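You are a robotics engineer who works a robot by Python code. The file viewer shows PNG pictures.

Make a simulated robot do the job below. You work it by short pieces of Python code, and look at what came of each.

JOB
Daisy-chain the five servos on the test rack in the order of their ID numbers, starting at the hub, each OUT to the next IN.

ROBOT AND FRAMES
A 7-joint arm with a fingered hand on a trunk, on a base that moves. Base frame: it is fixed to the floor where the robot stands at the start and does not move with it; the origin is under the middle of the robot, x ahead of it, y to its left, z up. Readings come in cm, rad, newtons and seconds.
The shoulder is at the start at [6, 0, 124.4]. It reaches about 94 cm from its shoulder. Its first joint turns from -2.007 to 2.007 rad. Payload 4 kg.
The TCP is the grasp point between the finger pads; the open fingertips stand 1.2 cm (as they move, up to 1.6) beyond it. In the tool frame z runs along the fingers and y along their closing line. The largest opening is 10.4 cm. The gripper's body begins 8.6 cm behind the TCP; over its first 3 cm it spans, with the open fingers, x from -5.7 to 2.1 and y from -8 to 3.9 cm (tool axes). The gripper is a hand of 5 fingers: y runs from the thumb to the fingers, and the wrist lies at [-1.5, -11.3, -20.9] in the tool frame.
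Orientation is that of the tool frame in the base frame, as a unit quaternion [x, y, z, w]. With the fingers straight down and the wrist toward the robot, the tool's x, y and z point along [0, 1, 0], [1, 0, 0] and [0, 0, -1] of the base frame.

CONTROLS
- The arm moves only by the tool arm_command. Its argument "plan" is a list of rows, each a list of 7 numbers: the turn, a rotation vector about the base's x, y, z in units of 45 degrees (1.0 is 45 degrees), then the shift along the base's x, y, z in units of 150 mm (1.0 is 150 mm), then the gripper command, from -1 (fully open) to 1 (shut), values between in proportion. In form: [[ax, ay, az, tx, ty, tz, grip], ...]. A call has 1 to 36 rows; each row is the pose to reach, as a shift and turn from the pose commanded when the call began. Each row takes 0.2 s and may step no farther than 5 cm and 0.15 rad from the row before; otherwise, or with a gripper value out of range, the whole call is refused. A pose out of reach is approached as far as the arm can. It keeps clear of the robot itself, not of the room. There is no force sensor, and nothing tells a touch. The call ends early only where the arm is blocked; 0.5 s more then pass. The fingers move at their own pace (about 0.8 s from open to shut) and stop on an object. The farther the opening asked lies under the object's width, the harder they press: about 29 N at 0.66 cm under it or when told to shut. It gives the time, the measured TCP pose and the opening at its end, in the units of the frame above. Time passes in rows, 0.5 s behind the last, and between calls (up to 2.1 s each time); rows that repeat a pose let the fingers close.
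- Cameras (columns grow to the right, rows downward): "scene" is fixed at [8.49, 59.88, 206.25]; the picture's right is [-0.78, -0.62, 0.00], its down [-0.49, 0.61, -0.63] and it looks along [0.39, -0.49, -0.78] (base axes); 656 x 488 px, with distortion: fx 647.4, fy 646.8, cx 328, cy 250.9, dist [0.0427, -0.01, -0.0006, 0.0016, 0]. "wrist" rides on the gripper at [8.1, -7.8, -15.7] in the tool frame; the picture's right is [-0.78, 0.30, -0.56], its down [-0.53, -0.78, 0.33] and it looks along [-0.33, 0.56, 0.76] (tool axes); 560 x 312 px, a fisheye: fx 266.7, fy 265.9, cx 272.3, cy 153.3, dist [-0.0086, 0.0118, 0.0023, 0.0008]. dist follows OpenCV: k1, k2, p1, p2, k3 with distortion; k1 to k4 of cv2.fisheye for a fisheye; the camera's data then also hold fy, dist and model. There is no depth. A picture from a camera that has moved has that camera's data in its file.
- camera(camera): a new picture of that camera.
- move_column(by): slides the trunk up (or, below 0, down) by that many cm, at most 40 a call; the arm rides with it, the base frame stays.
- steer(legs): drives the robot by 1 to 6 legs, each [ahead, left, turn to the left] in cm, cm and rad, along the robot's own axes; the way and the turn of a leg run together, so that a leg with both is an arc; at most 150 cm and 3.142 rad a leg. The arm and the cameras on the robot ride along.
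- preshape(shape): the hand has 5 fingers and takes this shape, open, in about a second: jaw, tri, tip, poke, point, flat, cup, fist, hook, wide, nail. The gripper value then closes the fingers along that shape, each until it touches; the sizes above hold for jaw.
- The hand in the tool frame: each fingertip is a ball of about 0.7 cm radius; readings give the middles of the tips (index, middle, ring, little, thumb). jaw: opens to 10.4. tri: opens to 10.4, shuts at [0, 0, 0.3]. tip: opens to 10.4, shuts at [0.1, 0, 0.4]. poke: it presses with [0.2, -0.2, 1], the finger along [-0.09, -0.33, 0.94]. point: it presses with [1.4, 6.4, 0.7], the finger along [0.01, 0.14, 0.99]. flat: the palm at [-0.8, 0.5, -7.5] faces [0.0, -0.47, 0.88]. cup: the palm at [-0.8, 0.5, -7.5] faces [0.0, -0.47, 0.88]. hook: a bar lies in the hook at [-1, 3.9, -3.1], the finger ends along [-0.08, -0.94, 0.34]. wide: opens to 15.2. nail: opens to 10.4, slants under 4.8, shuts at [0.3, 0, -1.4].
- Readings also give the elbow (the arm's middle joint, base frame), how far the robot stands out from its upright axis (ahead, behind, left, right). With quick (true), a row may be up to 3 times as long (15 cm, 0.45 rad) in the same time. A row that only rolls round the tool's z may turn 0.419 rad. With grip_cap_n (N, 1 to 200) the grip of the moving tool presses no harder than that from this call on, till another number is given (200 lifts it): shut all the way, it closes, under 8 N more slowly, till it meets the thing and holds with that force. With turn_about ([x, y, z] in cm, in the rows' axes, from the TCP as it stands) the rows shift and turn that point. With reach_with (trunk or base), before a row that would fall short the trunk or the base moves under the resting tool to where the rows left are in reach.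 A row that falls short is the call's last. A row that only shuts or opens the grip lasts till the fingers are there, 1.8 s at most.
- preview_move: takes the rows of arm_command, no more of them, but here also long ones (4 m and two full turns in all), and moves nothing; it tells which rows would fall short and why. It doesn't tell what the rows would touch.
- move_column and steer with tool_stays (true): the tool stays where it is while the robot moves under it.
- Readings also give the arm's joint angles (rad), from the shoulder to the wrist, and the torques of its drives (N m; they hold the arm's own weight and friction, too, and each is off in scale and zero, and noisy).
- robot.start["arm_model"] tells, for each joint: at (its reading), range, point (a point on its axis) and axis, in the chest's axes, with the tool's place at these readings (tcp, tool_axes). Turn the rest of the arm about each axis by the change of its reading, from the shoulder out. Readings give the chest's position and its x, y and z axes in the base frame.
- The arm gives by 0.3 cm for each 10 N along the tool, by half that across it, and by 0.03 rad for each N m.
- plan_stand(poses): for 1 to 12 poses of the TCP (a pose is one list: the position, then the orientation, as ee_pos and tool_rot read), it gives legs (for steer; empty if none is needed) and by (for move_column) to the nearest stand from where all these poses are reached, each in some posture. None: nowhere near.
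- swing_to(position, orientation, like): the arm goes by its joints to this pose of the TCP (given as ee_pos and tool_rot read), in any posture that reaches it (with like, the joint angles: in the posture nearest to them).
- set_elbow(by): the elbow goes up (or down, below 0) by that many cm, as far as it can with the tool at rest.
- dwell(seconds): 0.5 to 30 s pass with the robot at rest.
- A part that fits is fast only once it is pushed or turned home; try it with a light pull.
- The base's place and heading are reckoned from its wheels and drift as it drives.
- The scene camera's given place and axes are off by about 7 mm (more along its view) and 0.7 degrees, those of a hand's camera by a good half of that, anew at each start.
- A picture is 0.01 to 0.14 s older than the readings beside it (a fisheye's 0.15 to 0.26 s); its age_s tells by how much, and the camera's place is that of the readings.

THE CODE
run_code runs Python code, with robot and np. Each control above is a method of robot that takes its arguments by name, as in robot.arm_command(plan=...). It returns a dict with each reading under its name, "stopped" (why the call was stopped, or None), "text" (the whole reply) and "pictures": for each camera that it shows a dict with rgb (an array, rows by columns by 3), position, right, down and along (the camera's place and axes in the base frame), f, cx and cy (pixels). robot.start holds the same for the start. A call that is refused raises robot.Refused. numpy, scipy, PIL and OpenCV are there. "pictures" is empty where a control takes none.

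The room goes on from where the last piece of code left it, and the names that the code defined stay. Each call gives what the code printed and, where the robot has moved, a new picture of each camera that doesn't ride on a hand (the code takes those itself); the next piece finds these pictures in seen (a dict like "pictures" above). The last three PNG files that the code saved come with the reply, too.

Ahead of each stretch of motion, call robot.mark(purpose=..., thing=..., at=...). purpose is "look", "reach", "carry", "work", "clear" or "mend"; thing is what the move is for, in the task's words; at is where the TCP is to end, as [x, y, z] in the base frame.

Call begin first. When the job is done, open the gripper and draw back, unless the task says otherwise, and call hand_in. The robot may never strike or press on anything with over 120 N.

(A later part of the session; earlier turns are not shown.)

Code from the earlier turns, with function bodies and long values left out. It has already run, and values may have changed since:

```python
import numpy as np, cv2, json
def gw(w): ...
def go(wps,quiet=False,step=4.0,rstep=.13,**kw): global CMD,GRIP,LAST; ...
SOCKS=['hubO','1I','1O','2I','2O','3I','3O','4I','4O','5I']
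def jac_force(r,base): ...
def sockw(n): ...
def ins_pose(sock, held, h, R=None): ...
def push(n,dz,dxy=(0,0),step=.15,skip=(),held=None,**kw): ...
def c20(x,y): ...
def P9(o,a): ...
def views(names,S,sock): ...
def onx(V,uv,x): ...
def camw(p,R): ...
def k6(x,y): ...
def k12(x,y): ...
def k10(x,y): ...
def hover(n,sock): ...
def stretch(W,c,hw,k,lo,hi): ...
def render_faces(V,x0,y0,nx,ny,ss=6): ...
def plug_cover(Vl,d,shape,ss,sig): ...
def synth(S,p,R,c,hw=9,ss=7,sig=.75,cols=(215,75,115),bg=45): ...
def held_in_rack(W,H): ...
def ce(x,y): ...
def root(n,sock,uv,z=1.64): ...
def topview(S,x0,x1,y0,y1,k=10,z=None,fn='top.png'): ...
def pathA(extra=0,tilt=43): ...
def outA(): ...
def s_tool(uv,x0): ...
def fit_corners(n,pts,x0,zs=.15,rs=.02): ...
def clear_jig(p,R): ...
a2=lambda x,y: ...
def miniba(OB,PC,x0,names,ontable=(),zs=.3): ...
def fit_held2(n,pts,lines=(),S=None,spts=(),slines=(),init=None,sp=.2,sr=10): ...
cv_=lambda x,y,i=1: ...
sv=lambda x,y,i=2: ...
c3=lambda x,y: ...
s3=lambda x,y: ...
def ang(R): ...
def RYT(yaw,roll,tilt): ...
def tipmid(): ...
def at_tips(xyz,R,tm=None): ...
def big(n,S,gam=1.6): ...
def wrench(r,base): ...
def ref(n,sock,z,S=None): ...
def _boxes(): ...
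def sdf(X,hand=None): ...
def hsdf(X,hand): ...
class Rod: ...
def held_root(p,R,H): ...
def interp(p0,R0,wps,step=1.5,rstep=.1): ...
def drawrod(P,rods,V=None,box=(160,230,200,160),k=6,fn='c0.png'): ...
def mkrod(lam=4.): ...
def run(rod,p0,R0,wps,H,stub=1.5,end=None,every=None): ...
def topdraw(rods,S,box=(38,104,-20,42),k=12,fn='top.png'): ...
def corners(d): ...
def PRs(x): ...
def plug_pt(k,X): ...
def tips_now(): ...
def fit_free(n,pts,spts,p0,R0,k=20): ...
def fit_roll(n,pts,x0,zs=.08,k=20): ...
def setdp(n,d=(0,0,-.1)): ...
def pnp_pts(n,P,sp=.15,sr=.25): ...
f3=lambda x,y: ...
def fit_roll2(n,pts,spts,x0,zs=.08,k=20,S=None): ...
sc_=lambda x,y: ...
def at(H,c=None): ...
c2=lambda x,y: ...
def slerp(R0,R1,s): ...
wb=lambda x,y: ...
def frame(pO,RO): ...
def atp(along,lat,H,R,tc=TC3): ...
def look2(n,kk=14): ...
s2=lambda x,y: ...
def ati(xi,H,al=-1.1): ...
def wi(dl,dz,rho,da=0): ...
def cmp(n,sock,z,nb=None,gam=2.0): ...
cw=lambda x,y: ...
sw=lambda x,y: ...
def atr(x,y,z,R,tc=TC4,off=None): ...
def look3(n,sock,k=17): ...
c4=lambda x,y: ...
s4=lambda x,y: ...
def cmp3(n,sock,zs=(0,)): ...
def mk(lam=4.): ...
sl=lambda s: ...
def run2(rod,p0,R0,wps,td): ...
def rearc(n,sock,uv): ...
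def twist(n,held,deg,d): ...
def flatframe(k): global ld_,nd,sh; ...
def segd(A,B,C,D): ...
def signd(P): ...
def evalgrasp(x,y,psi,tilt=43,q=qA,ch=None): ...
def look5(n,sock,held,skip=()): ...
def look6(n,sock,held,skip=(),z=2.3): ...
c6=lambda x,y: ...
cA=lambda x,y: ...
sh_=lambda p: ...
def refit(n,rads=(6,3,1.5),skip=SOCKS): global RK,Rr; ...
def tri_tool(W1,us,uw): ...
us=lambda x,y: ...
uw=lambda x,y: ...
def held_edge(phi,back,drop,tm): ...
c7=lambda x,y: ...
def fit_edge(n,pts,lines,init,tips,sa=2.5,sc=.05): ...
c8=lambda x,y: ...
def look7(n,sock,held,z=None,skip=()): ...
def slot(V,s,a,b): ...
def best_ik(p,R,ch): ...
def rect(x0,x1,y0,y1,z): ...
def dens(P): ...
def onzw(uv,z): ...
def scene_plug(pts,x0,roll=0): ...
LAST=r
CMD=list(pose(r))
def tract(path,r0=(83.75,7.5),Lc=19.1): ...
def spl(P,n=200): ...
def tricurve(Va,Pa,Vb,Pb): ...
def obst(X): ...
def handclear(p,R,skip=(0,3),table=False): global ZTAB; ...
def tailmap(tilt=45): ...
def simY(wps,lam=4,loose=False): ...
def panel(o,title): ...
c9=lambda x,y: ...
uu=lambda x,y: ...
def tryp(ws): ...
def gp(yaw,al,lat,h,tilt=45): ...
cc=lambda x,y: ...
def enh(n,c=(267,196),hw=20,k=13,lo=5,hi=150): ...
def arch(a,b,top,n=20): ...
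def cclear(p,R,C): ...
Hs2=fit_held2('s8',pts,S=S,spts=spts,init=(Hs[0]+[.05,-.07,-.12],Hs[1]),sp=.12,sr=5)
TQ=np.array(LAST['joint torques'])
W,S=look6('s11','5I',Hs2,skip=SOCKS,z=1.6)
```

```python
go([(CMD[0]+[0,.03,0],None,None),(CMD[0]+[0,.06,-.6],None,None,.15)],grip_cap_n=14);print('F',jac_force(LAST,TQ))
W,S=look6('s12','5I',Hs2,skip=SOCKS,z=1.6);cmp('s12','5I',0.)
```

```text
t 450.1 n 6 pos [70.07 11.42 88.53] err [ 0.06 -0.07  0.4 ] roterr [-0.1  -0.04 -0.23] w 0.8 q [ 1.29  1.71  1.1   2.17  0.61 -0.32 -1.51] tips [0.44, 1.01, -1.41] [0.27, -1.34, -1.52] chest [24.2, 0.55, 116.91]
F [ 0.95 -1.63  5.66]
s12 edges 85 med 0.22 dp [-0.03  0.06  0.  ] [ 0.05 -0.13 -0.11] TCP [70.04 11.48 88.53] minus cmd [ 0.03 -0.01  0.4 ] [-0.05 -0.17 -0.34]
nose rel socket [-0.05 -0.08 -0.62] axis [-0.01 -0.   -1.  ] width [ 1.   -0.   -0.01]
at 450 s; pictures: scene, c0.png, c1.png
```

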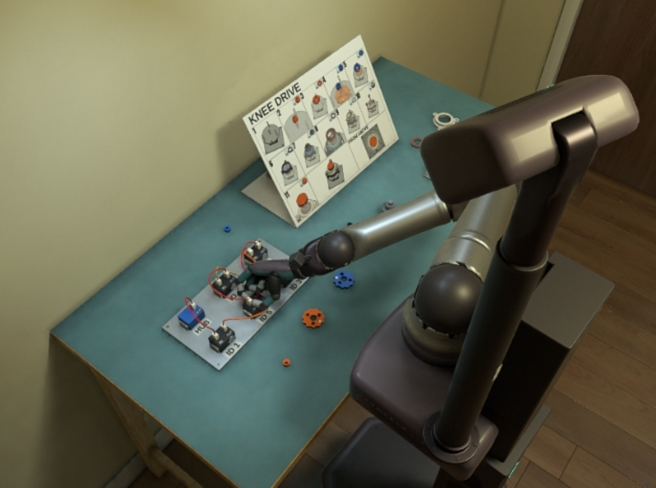

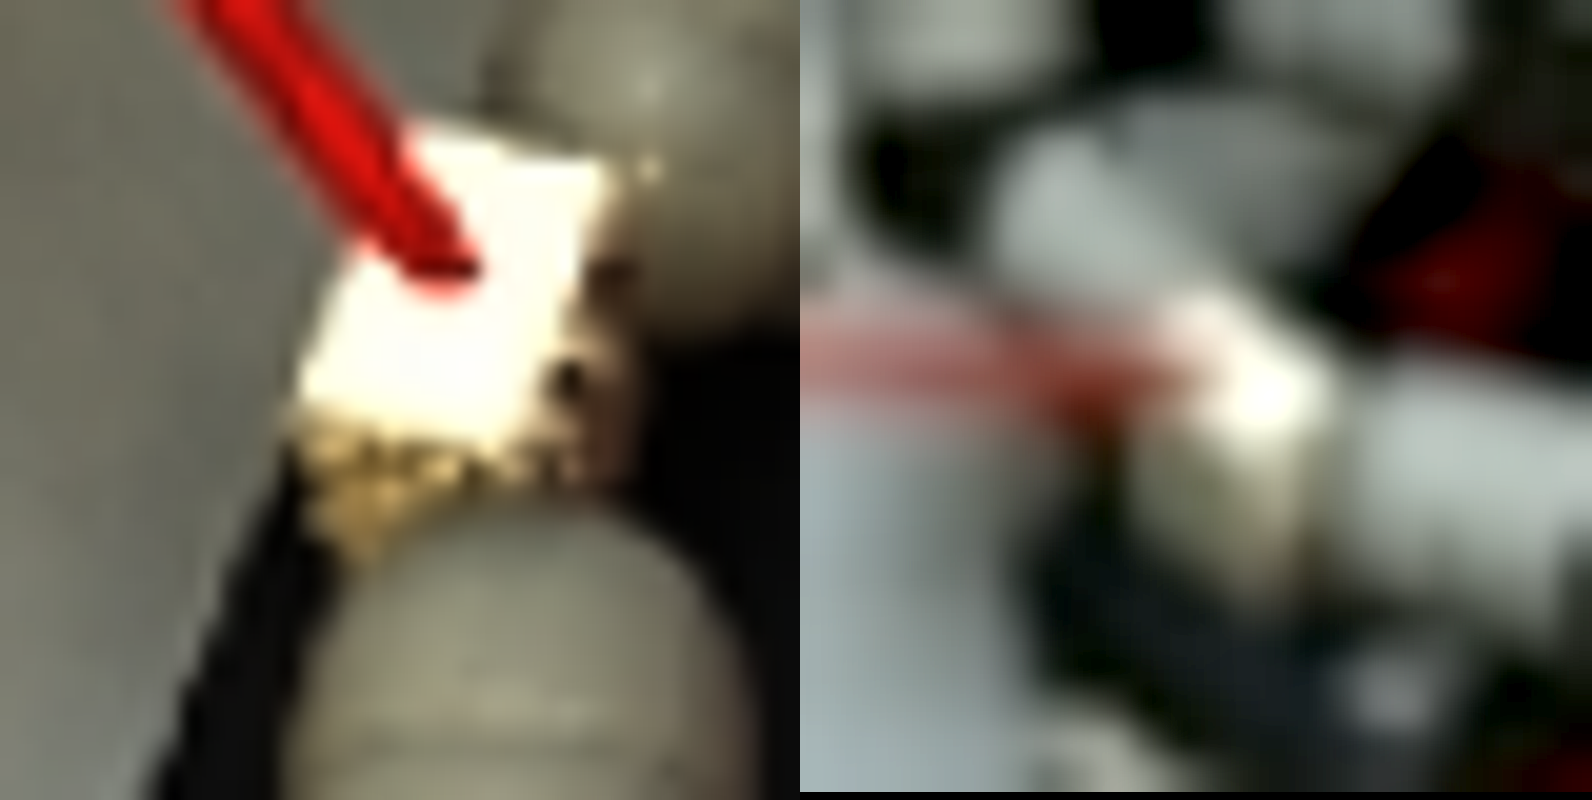

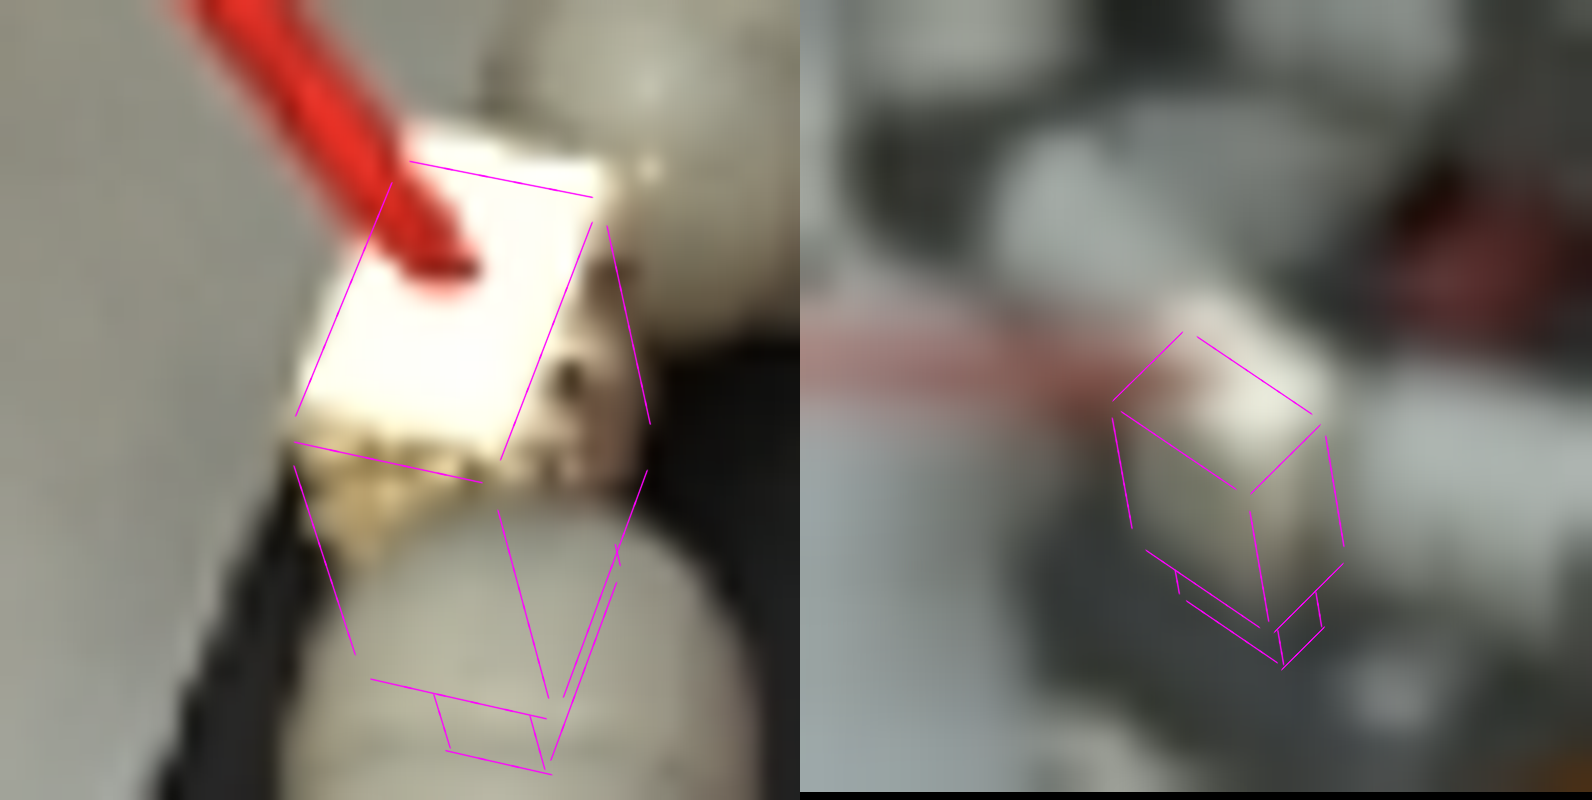

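```python
go([(CMD[0]+[0,.03,-.45],None,None,.15)],grip_cap_n=15);print('F',jac_force(LAST,TQ))
W,S=look6('s13','5I',Hs2,skip=SOCKS,z=1.6);cmp('s13','5I',0.)
print((W['vp']+W['tips']@W['vR'].T).round(2))
```

```text
t 451.0 n 4 pos [70.06 11.28 88.21] err [ 0.05 -0.24  0.53] roterr [ 0.15 -0.2  -0.02] w 0.8 q [ 1.29  1.73  1.1   2.16  0.61 -0.32 -1.54] tips [0.44, 1.01, -1.41] [0.45, -1.28, -1.59] chest [24.07, 0.53, 116.91]
F [ 1.19 -2.12 10.11]
s13 edges 89 med 0.23 dp [-0.01  0.24 -0.  ] [-0.04 -0.   -0.12] TCP [70.05 11.52 88.21] minus cmd [ 0.03 -0.    0.53] [ 0.12 -0.21 -0.15]
nose rel socket [-0.04 -0.04 -0.94] axis [-0.01  0.   -1.  ] width [ 1.    0.   -0.01]
[[71.01 10.88 89.58]
 [69.87  6.76 91.7 ]
 [69.76  5.04 91.  ]
 [69.78  3.8  90.59]
 [68.72 10.65 89.57]]
at 451 s; pictures: scene, c0.png, c1.png
```

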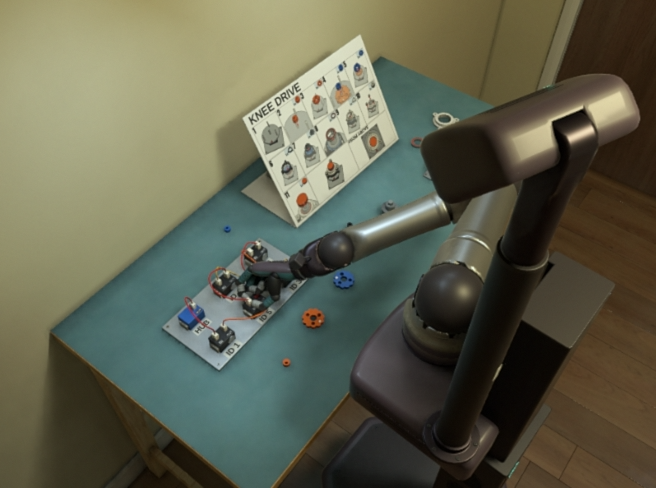

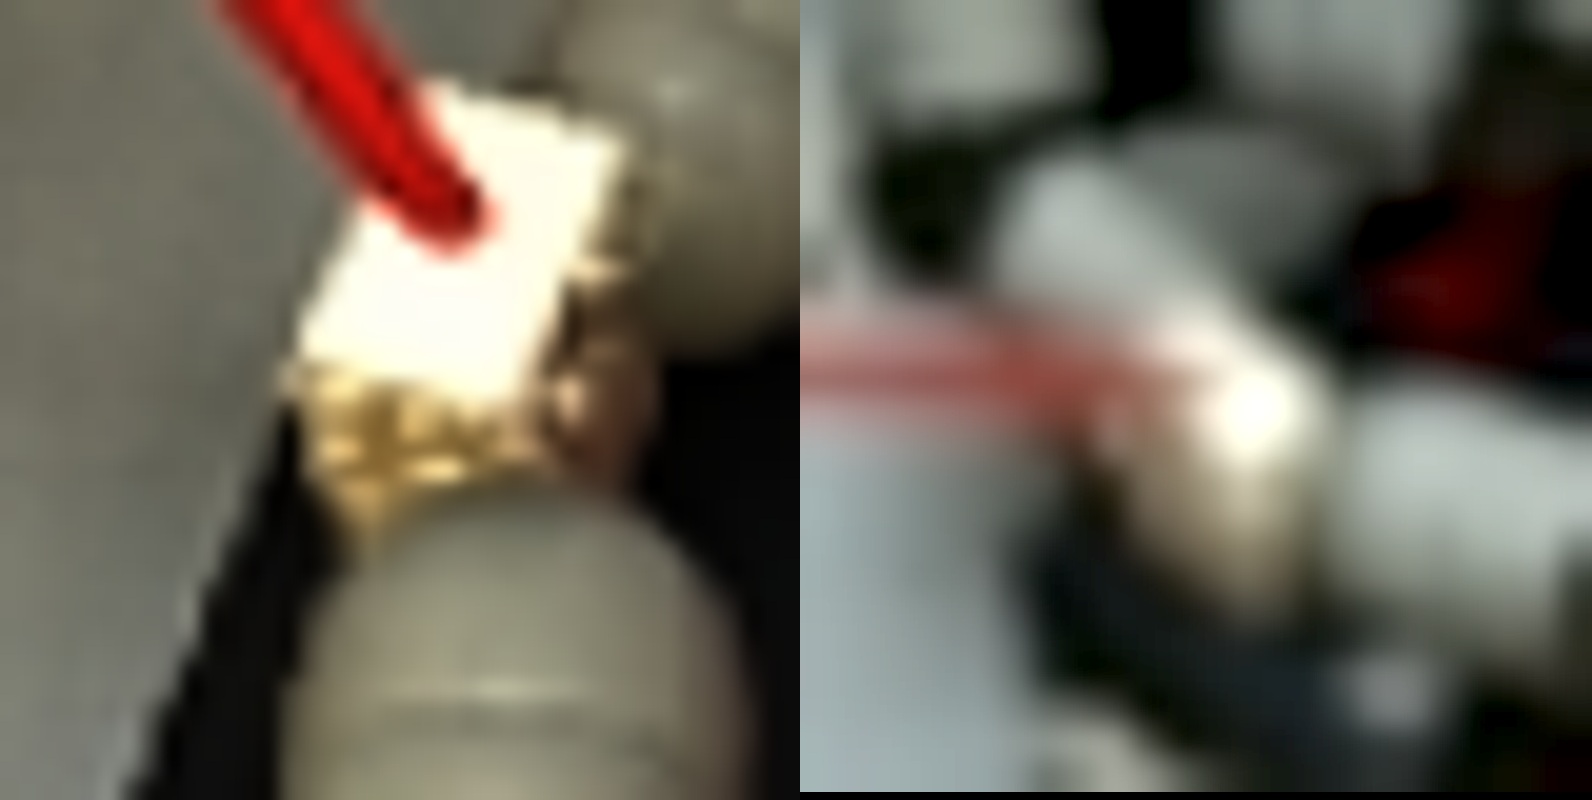

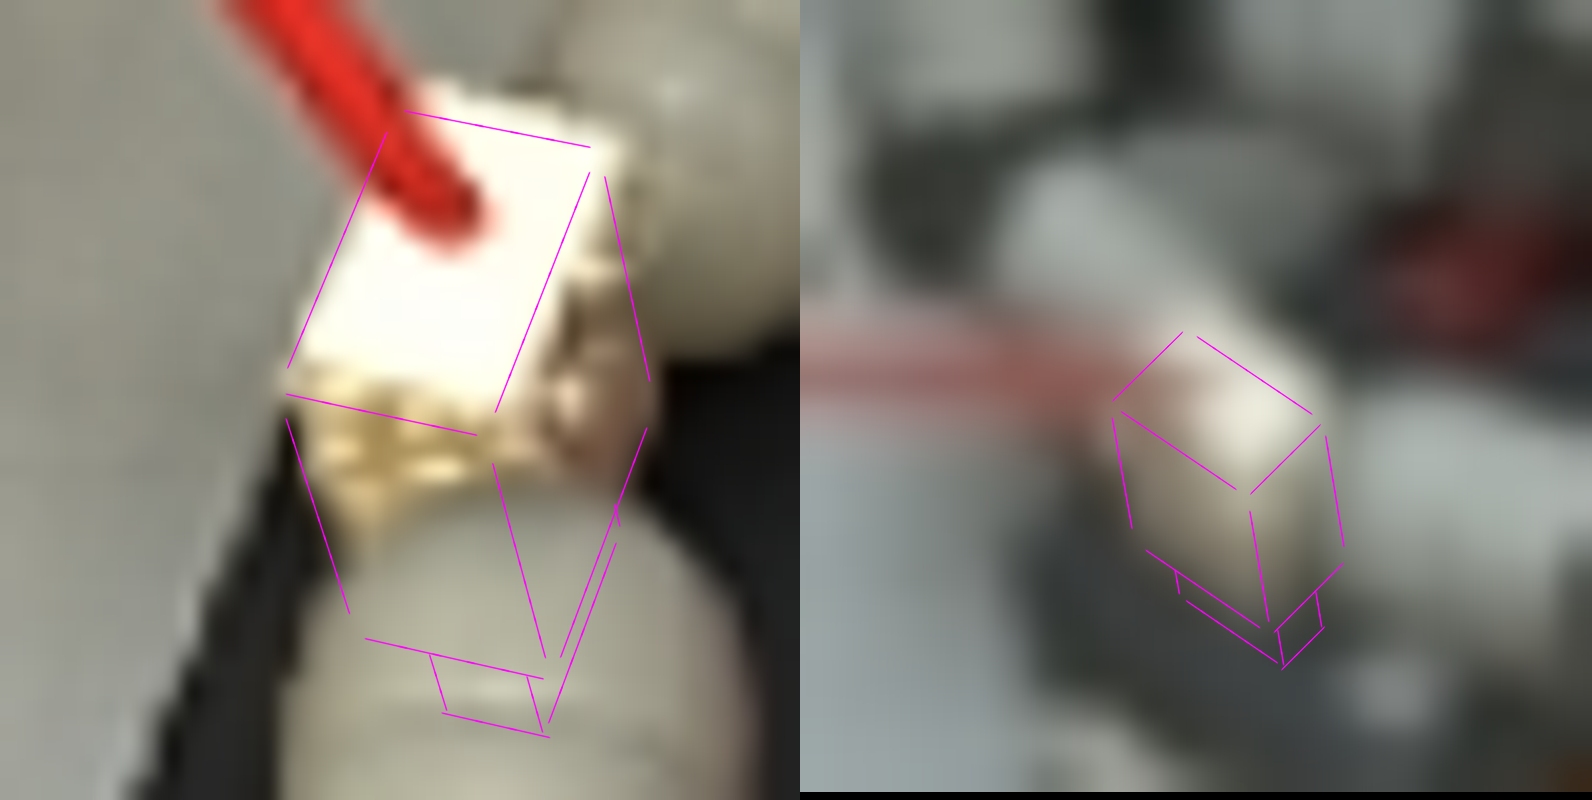

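```python
go([(CMD[0]+[-.06,.12,0],None,None),(CMD[0]+[-.06,.14,-.22],None,None,.12)],grip_cap_n=18);print('F',jac_force(LAST,TQ))
W,S=look6('s14','5I',Hs2,skip=SOCKS,z=1.6);cmp('s14','5I',0.)
print((W['vp']+W['tips']@W['vR'].T).round(2))
```

```text
t 452.0 n 3 pos [70.08 11.4  88.21] err [ 0.13 -0.26  0.75] roterr [ 0.07 -0.13  0.  ] w 0.85 q [ 1.29  1.73  1.09  2.16  0.61 -0.32 -1.54] tips [0.35, 1.0, -1.44] [0.45, -1.28, -1.59] chest [24.03, 0.48, 116.91]
F [ 0.54 -4.87 14.48]
s14 edges 85 med 0.2 dp [-0.03  0.11 -0.09] [ 0.07 -0.02 -0.15] TCP [70.05 11.51 88.12] minus cmd [ 0.1  -0.15  0.66] [ 0.14 -0.16 -0.14]
nose rel socket [-0.04 -0.05 -1.03] axis [-0.01  0.   -1.  ] width [ 1.    0.   -0.01]
[[71.01 10.79 89.45]
 [69.88  6.75 91.62]
 [69.77  5.03 90.91]
 [69.79  3.79 90.5 ]
 [68.73 10.64 89.49]]
at 452 s; pictures: scene, c0.png, c1.png
```

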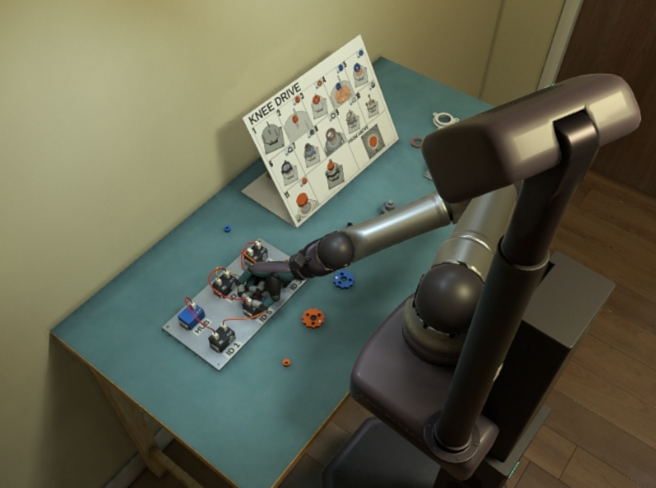

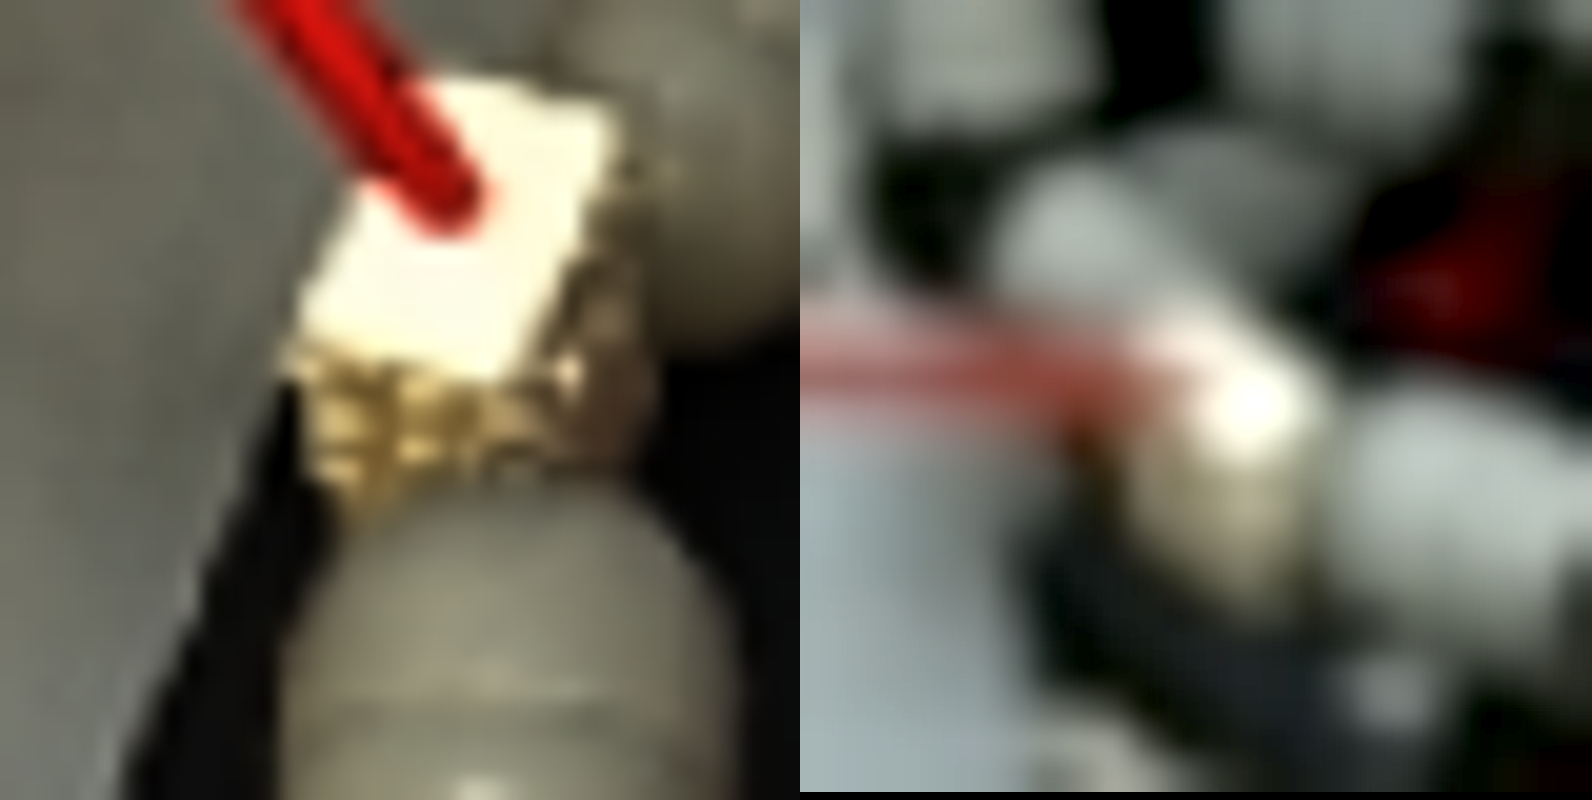

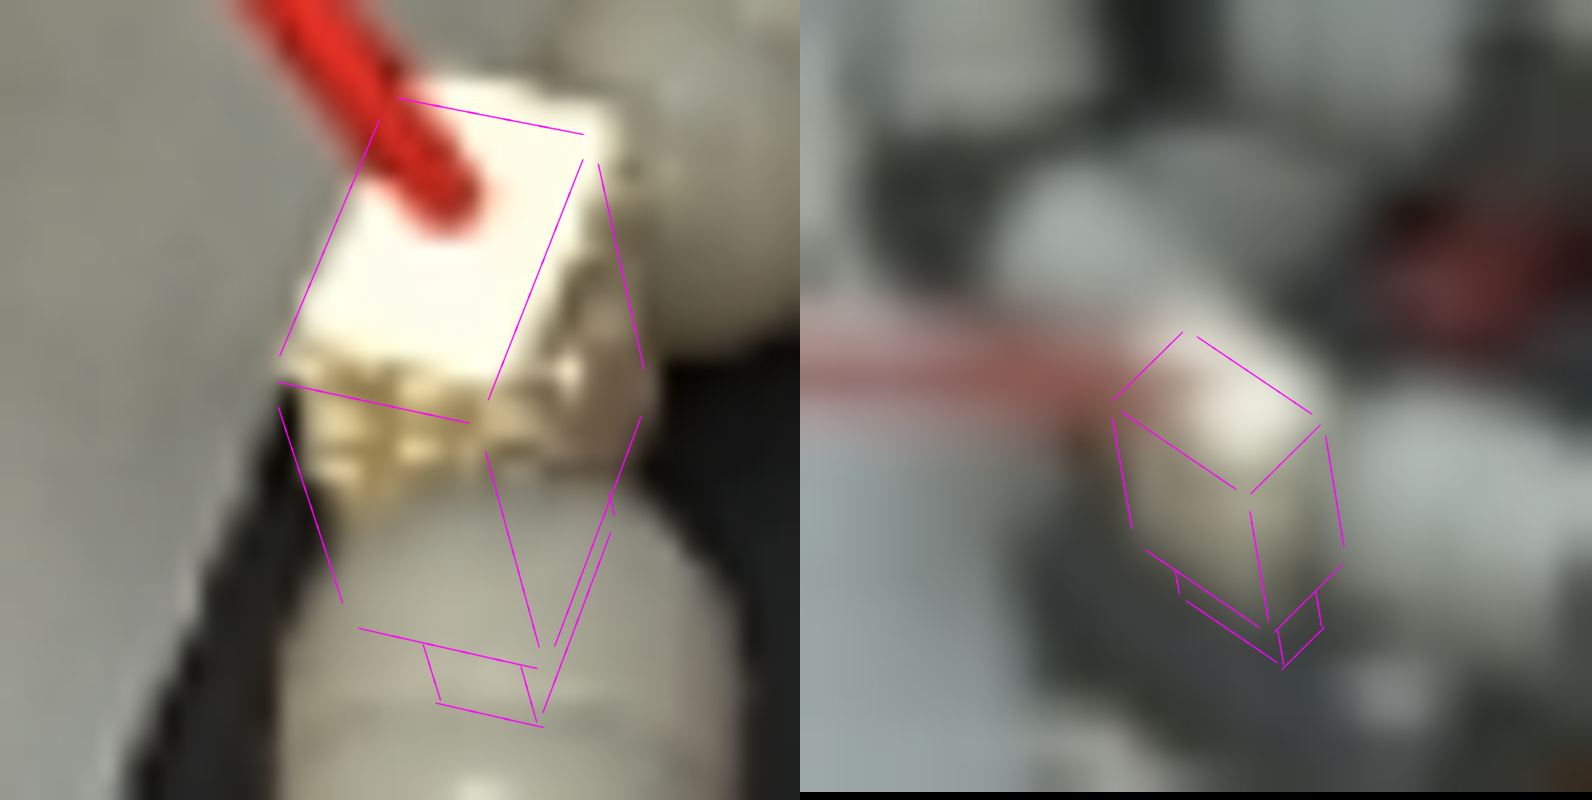

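```python
robot.mark(purpose='mend',thing="grip the ID 5 IN plug higher to press it home",at=[70.0,11.65,89.1])
b=CMD[0].copy()
go([(b+[.02,-.12,.68],None,None,.35),(b+[.02,-.12,.68],None,gw(1.6)),(b+[.02,-.03,1.62],None,gw(1.6),.5)],grip_cap_n=8)
TQ=np.array(LAST['joint torques'])
W,S=look6('s15','5I',Hs2,skip=SOCKS,z=1.6);cmp('s15','5I',0.)
print((W['vp']+W['tips']@W['vR'].T-sockw('5I')).round(2))
```

```text
t 454.0 n 5 pos [69.84 11.62 88.94] err [-0.13 -0.01 -0.14] roterr [-0.03 -0.03 -0.04] w 1.75 q [ 1.28  1.71  1.11  2.18  0.62 -0.34 -1.52] tips [0.32, 1.65, -1.37] [0.25, -1.68, -1.51] chest [24.22, 0.47, 116.93]
s15 edges 72 med 0.16 dp [0.14 0.19 0.06] [ 0.05 -0.07 -0.1 ] TCP [69.98 11.81 89.  ] minus cmd [ 0.01  0.18 -0.08] [ 0.02 -0.1  -0.14]
nose rel socket [-0.1   0.25 -0.15] axis [-0.01  0.   -1.  ] width [ 1.    0.   -0.01]
[[ 1.69  0.03  1.59]
 [-0.3  -3.22  2.93]
 [-0.45 -4.99  2.29]
 [-0.48 -6.34  1.99]
 [-1.63 -0.28  1.45]]
at 454 s; pictures: scene, c0.png, c1.png
```

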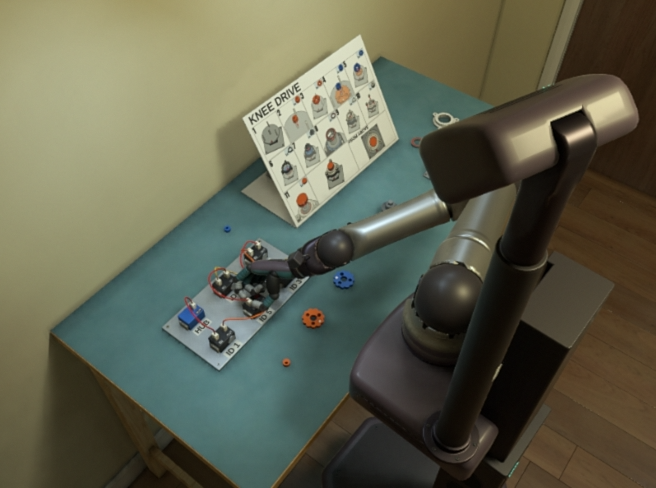

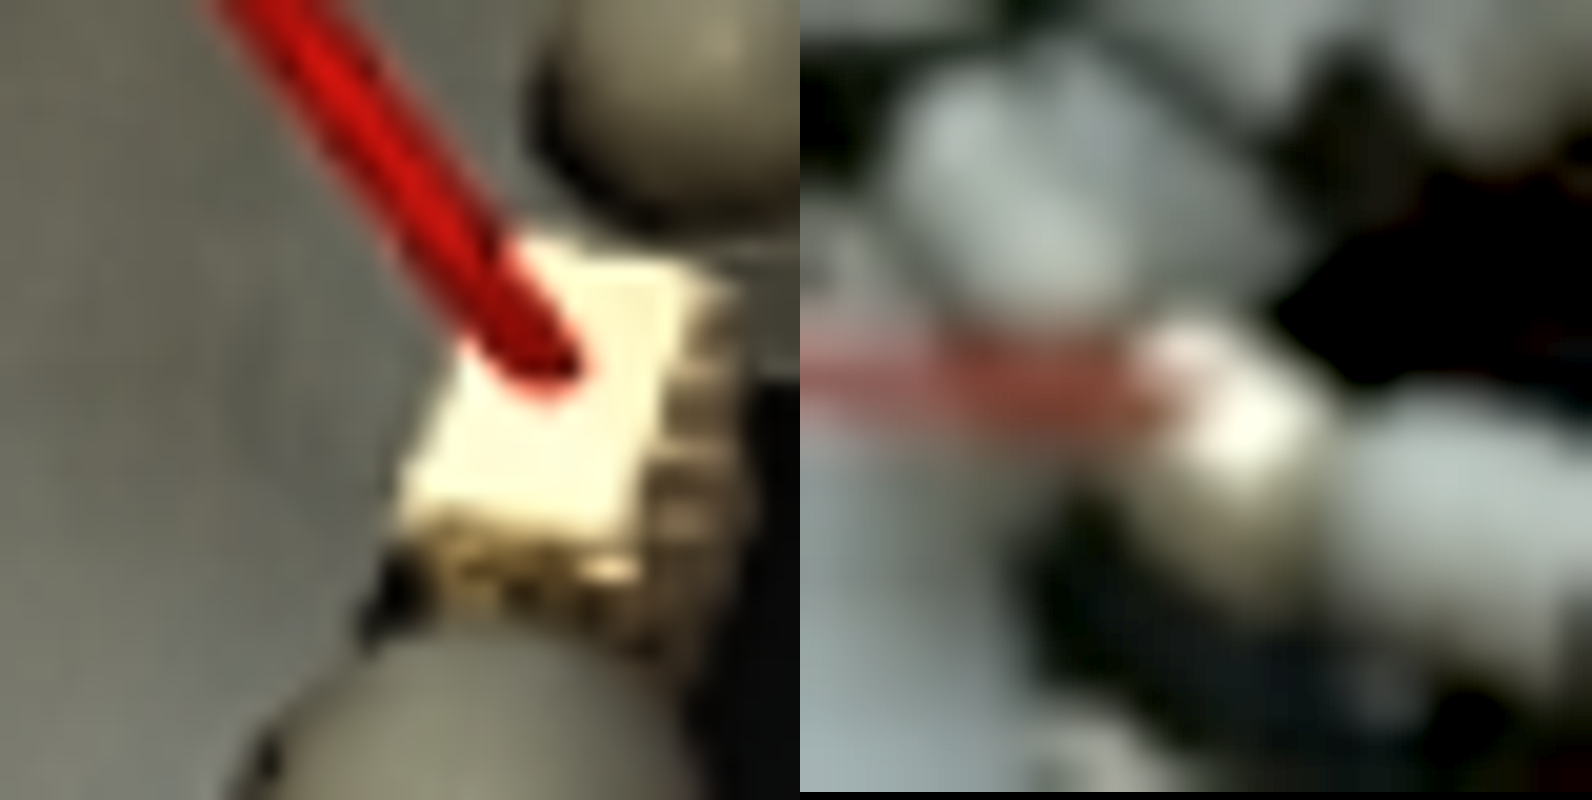

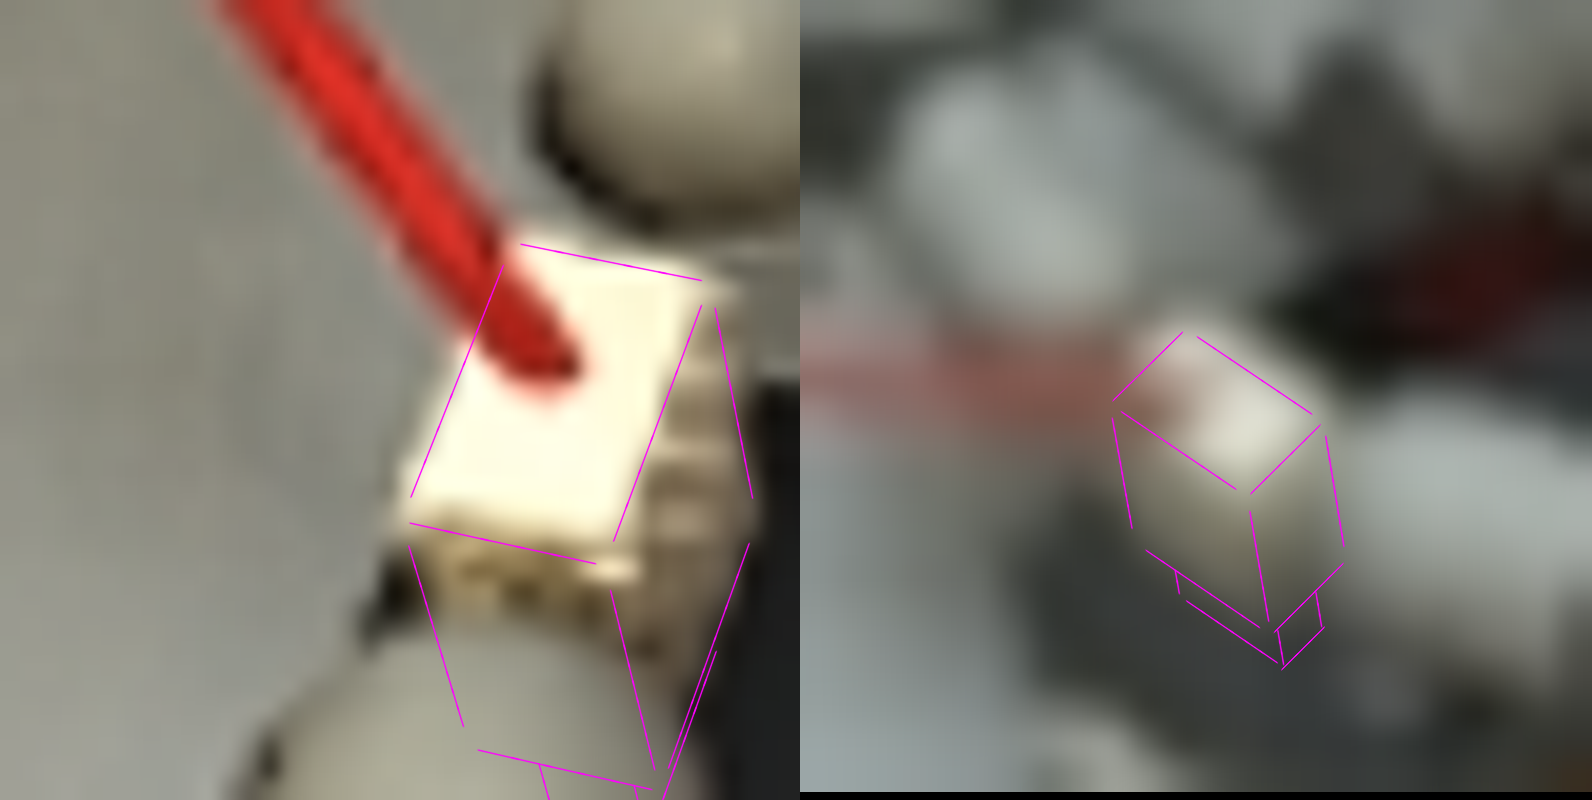

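```python
robot.mark(purpose='work',thing="push the plug home in ID 5 IN",at=[70.0,11.7,88.6])
b=CMD[0].copy()
go([(b+[-.02,-.03,0],None,1.),(b+[-.02,-.03,0],None,1.)],grip_cap_n=8)
W,S=look6('s16','5I',Hs2,skip=SOCKS,z=1.6);print('F',jac_force(LAST,TQ))
go([(CMD[0]+[0,0,-.8],None,None,.17)],grip_cap_n=15);print('F',jac_force(LAST,TQ))
W,S=look6('s17','5I',Hs2,skip=SOCKS,z=1.6);cmp('s17','5I',0.)
print((W['vp']+W['tips']@W['vR'].T-sockw('5I')).round(2))
```

```text
t 455.6 n 2 pos [69.83 11.57 88.98] err [-0.12 -0.03 -0.1 ] roterr [-0.03  0.03 -0.19] w 0.71 q [ 1.29  1.71  1.11  2.18  0.62 -0.34 -1.52] tips [0.37, 0.97, -1.27] [0.14, -1.35, -1.45] chest [24.24, 0.47, 116.94]
s16 edges 73 med 0.18 dp [0.13 0.22 0.08] [ 0.01 -0.13 -0.07] TCP [69.96 11.79 89.06] minus cmd [ 0.01  0.19 -0.02] [-0.02 -0.1  -0.26]
nose rel socket [-0.12  0.24 -0.09] axis [-0.01  0.   -1.  ] width [ 1.   -0.   -0.01]
F [ 1.16 -0.27 -1.65]
t 456.8 n 5 pos [70.   11.66 88.63] err [0.05 0.06 0.35] roterr [ 0.07 -0.13  0.  ] w 0.73 q [ 1.29  1.72  1.11  2.17  0.61 -0.33 -1.52] tips [0.35, 1.03, -1.38] [0.27, -1.26, -1.6] chest [24.17, 0.44, 116.95]
F [-1.24 -1.74  8.89]
s17 edges 76 med 0.23 dp [-0.03  0.09  0.16] [ 0.06 -0.06 -0.18] TCP [69.97 11.75 88.79] minus cmd [0.02 0.15 0.52] [ 0.14 -0.19 -0.17]
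nose rel socket [-0.11  0.19 -0.36] axis [-0.01  0.   -1.  ] width [ 1.    0.   -0.01]
[[ 1.05 -0.04  1.38]
 [-0.17 -4.1   3.62]
 [-0.32 -5.73  2.95]
 [-0.28 -6.94  2.41]
 [-1.23 -0.37  1.34]]
at 457 s; pictures: scene, c0.png, c1.png
```

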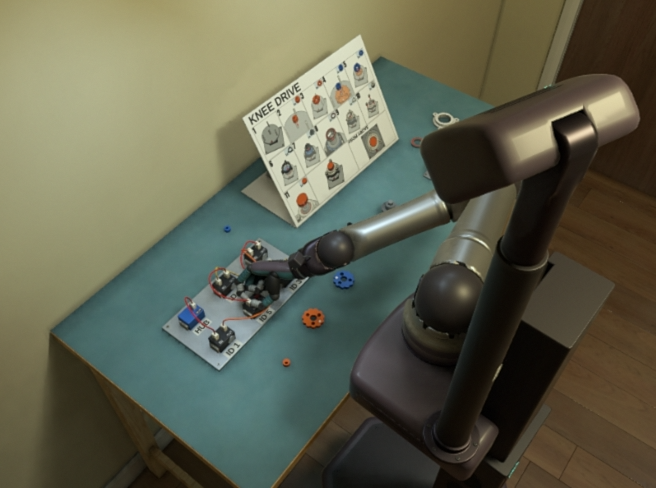

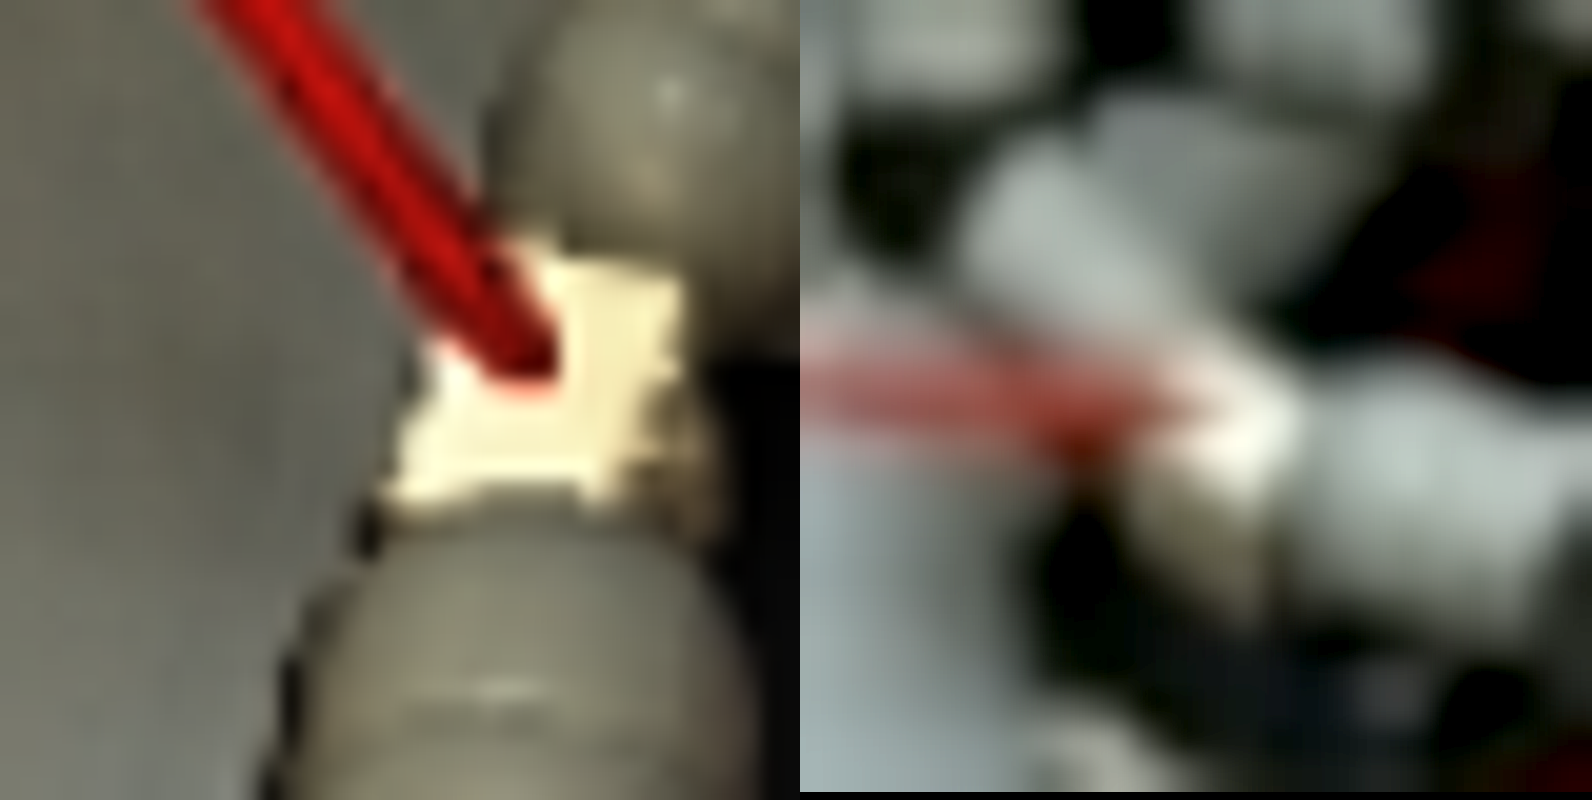

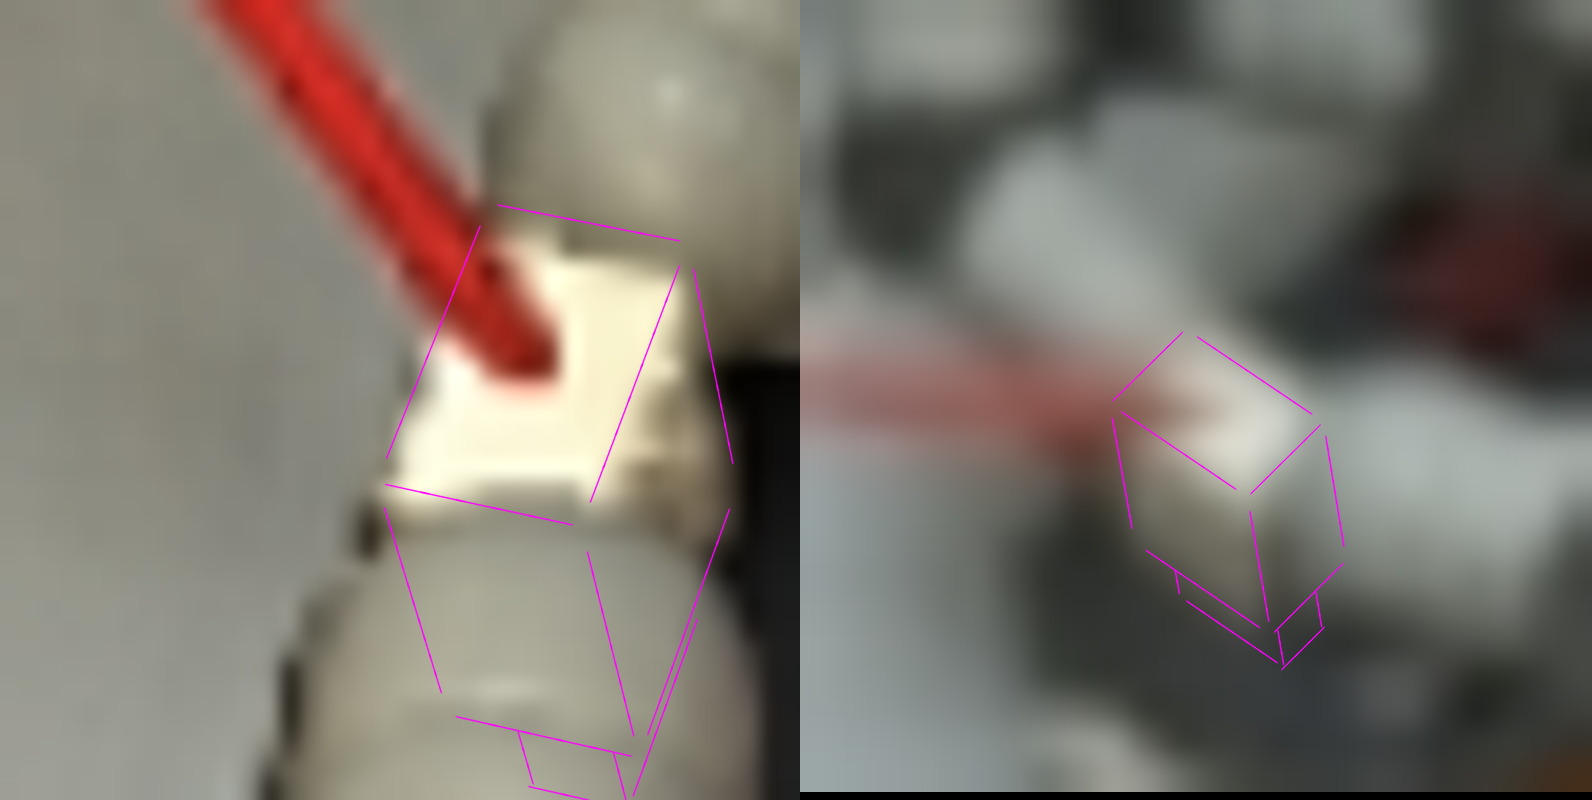

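```python
go([(CMD[0]+[0,0,-.35],None,None,.18)],grip_cap_n=15);print('F',jac_force(LAST,TQ))
W,S=look6('s18','5I',Hs2,skip=SOCKS,z=1.6);cmp('s18','5I',0.)
print((W['vp']+W['tips']@W['vR'].T-sockw('5I')).round(2))
```

```text
t 457.6 n 2 pos [69.97 11.55 88.61] err [ 0.02 -0.05  0.68] roterr [ 0.08 -0.34  0.09] w 0.81 q [ 1.29  1.72  1.1   2.17  0.6  -0.33 -1.52] tips [0.35, 1.03, -1.38] [0.42, -1.22, -1.58] chest [24.16, 0.58, 116.95]
F [-3.68 -5.03 15.15]
s18 edges 76 med 0.24 dp [-0.01  0.18 -0.02] [ 0.1  -0.05 -0.16] TCP [69.96 11.73 88.59] minus cmd [0.01 0.13 0.66] [ 0.17 -0.39 -0.07]
nose rel socket [-0.11  0.18 -0.56] axis [-0.  0. -1.] width [ 1.  0. -0.]
[[ 1.04 -0.06  1.18]
 [-0.18 -4.11  3.42]
 [-0.33 -5.75  2.74]
 [-0.28 -6.95  2.21]
 [-1.21 -0.26  1.23]]
at 458 s; pictures: scene, c0.png, c1.png
```

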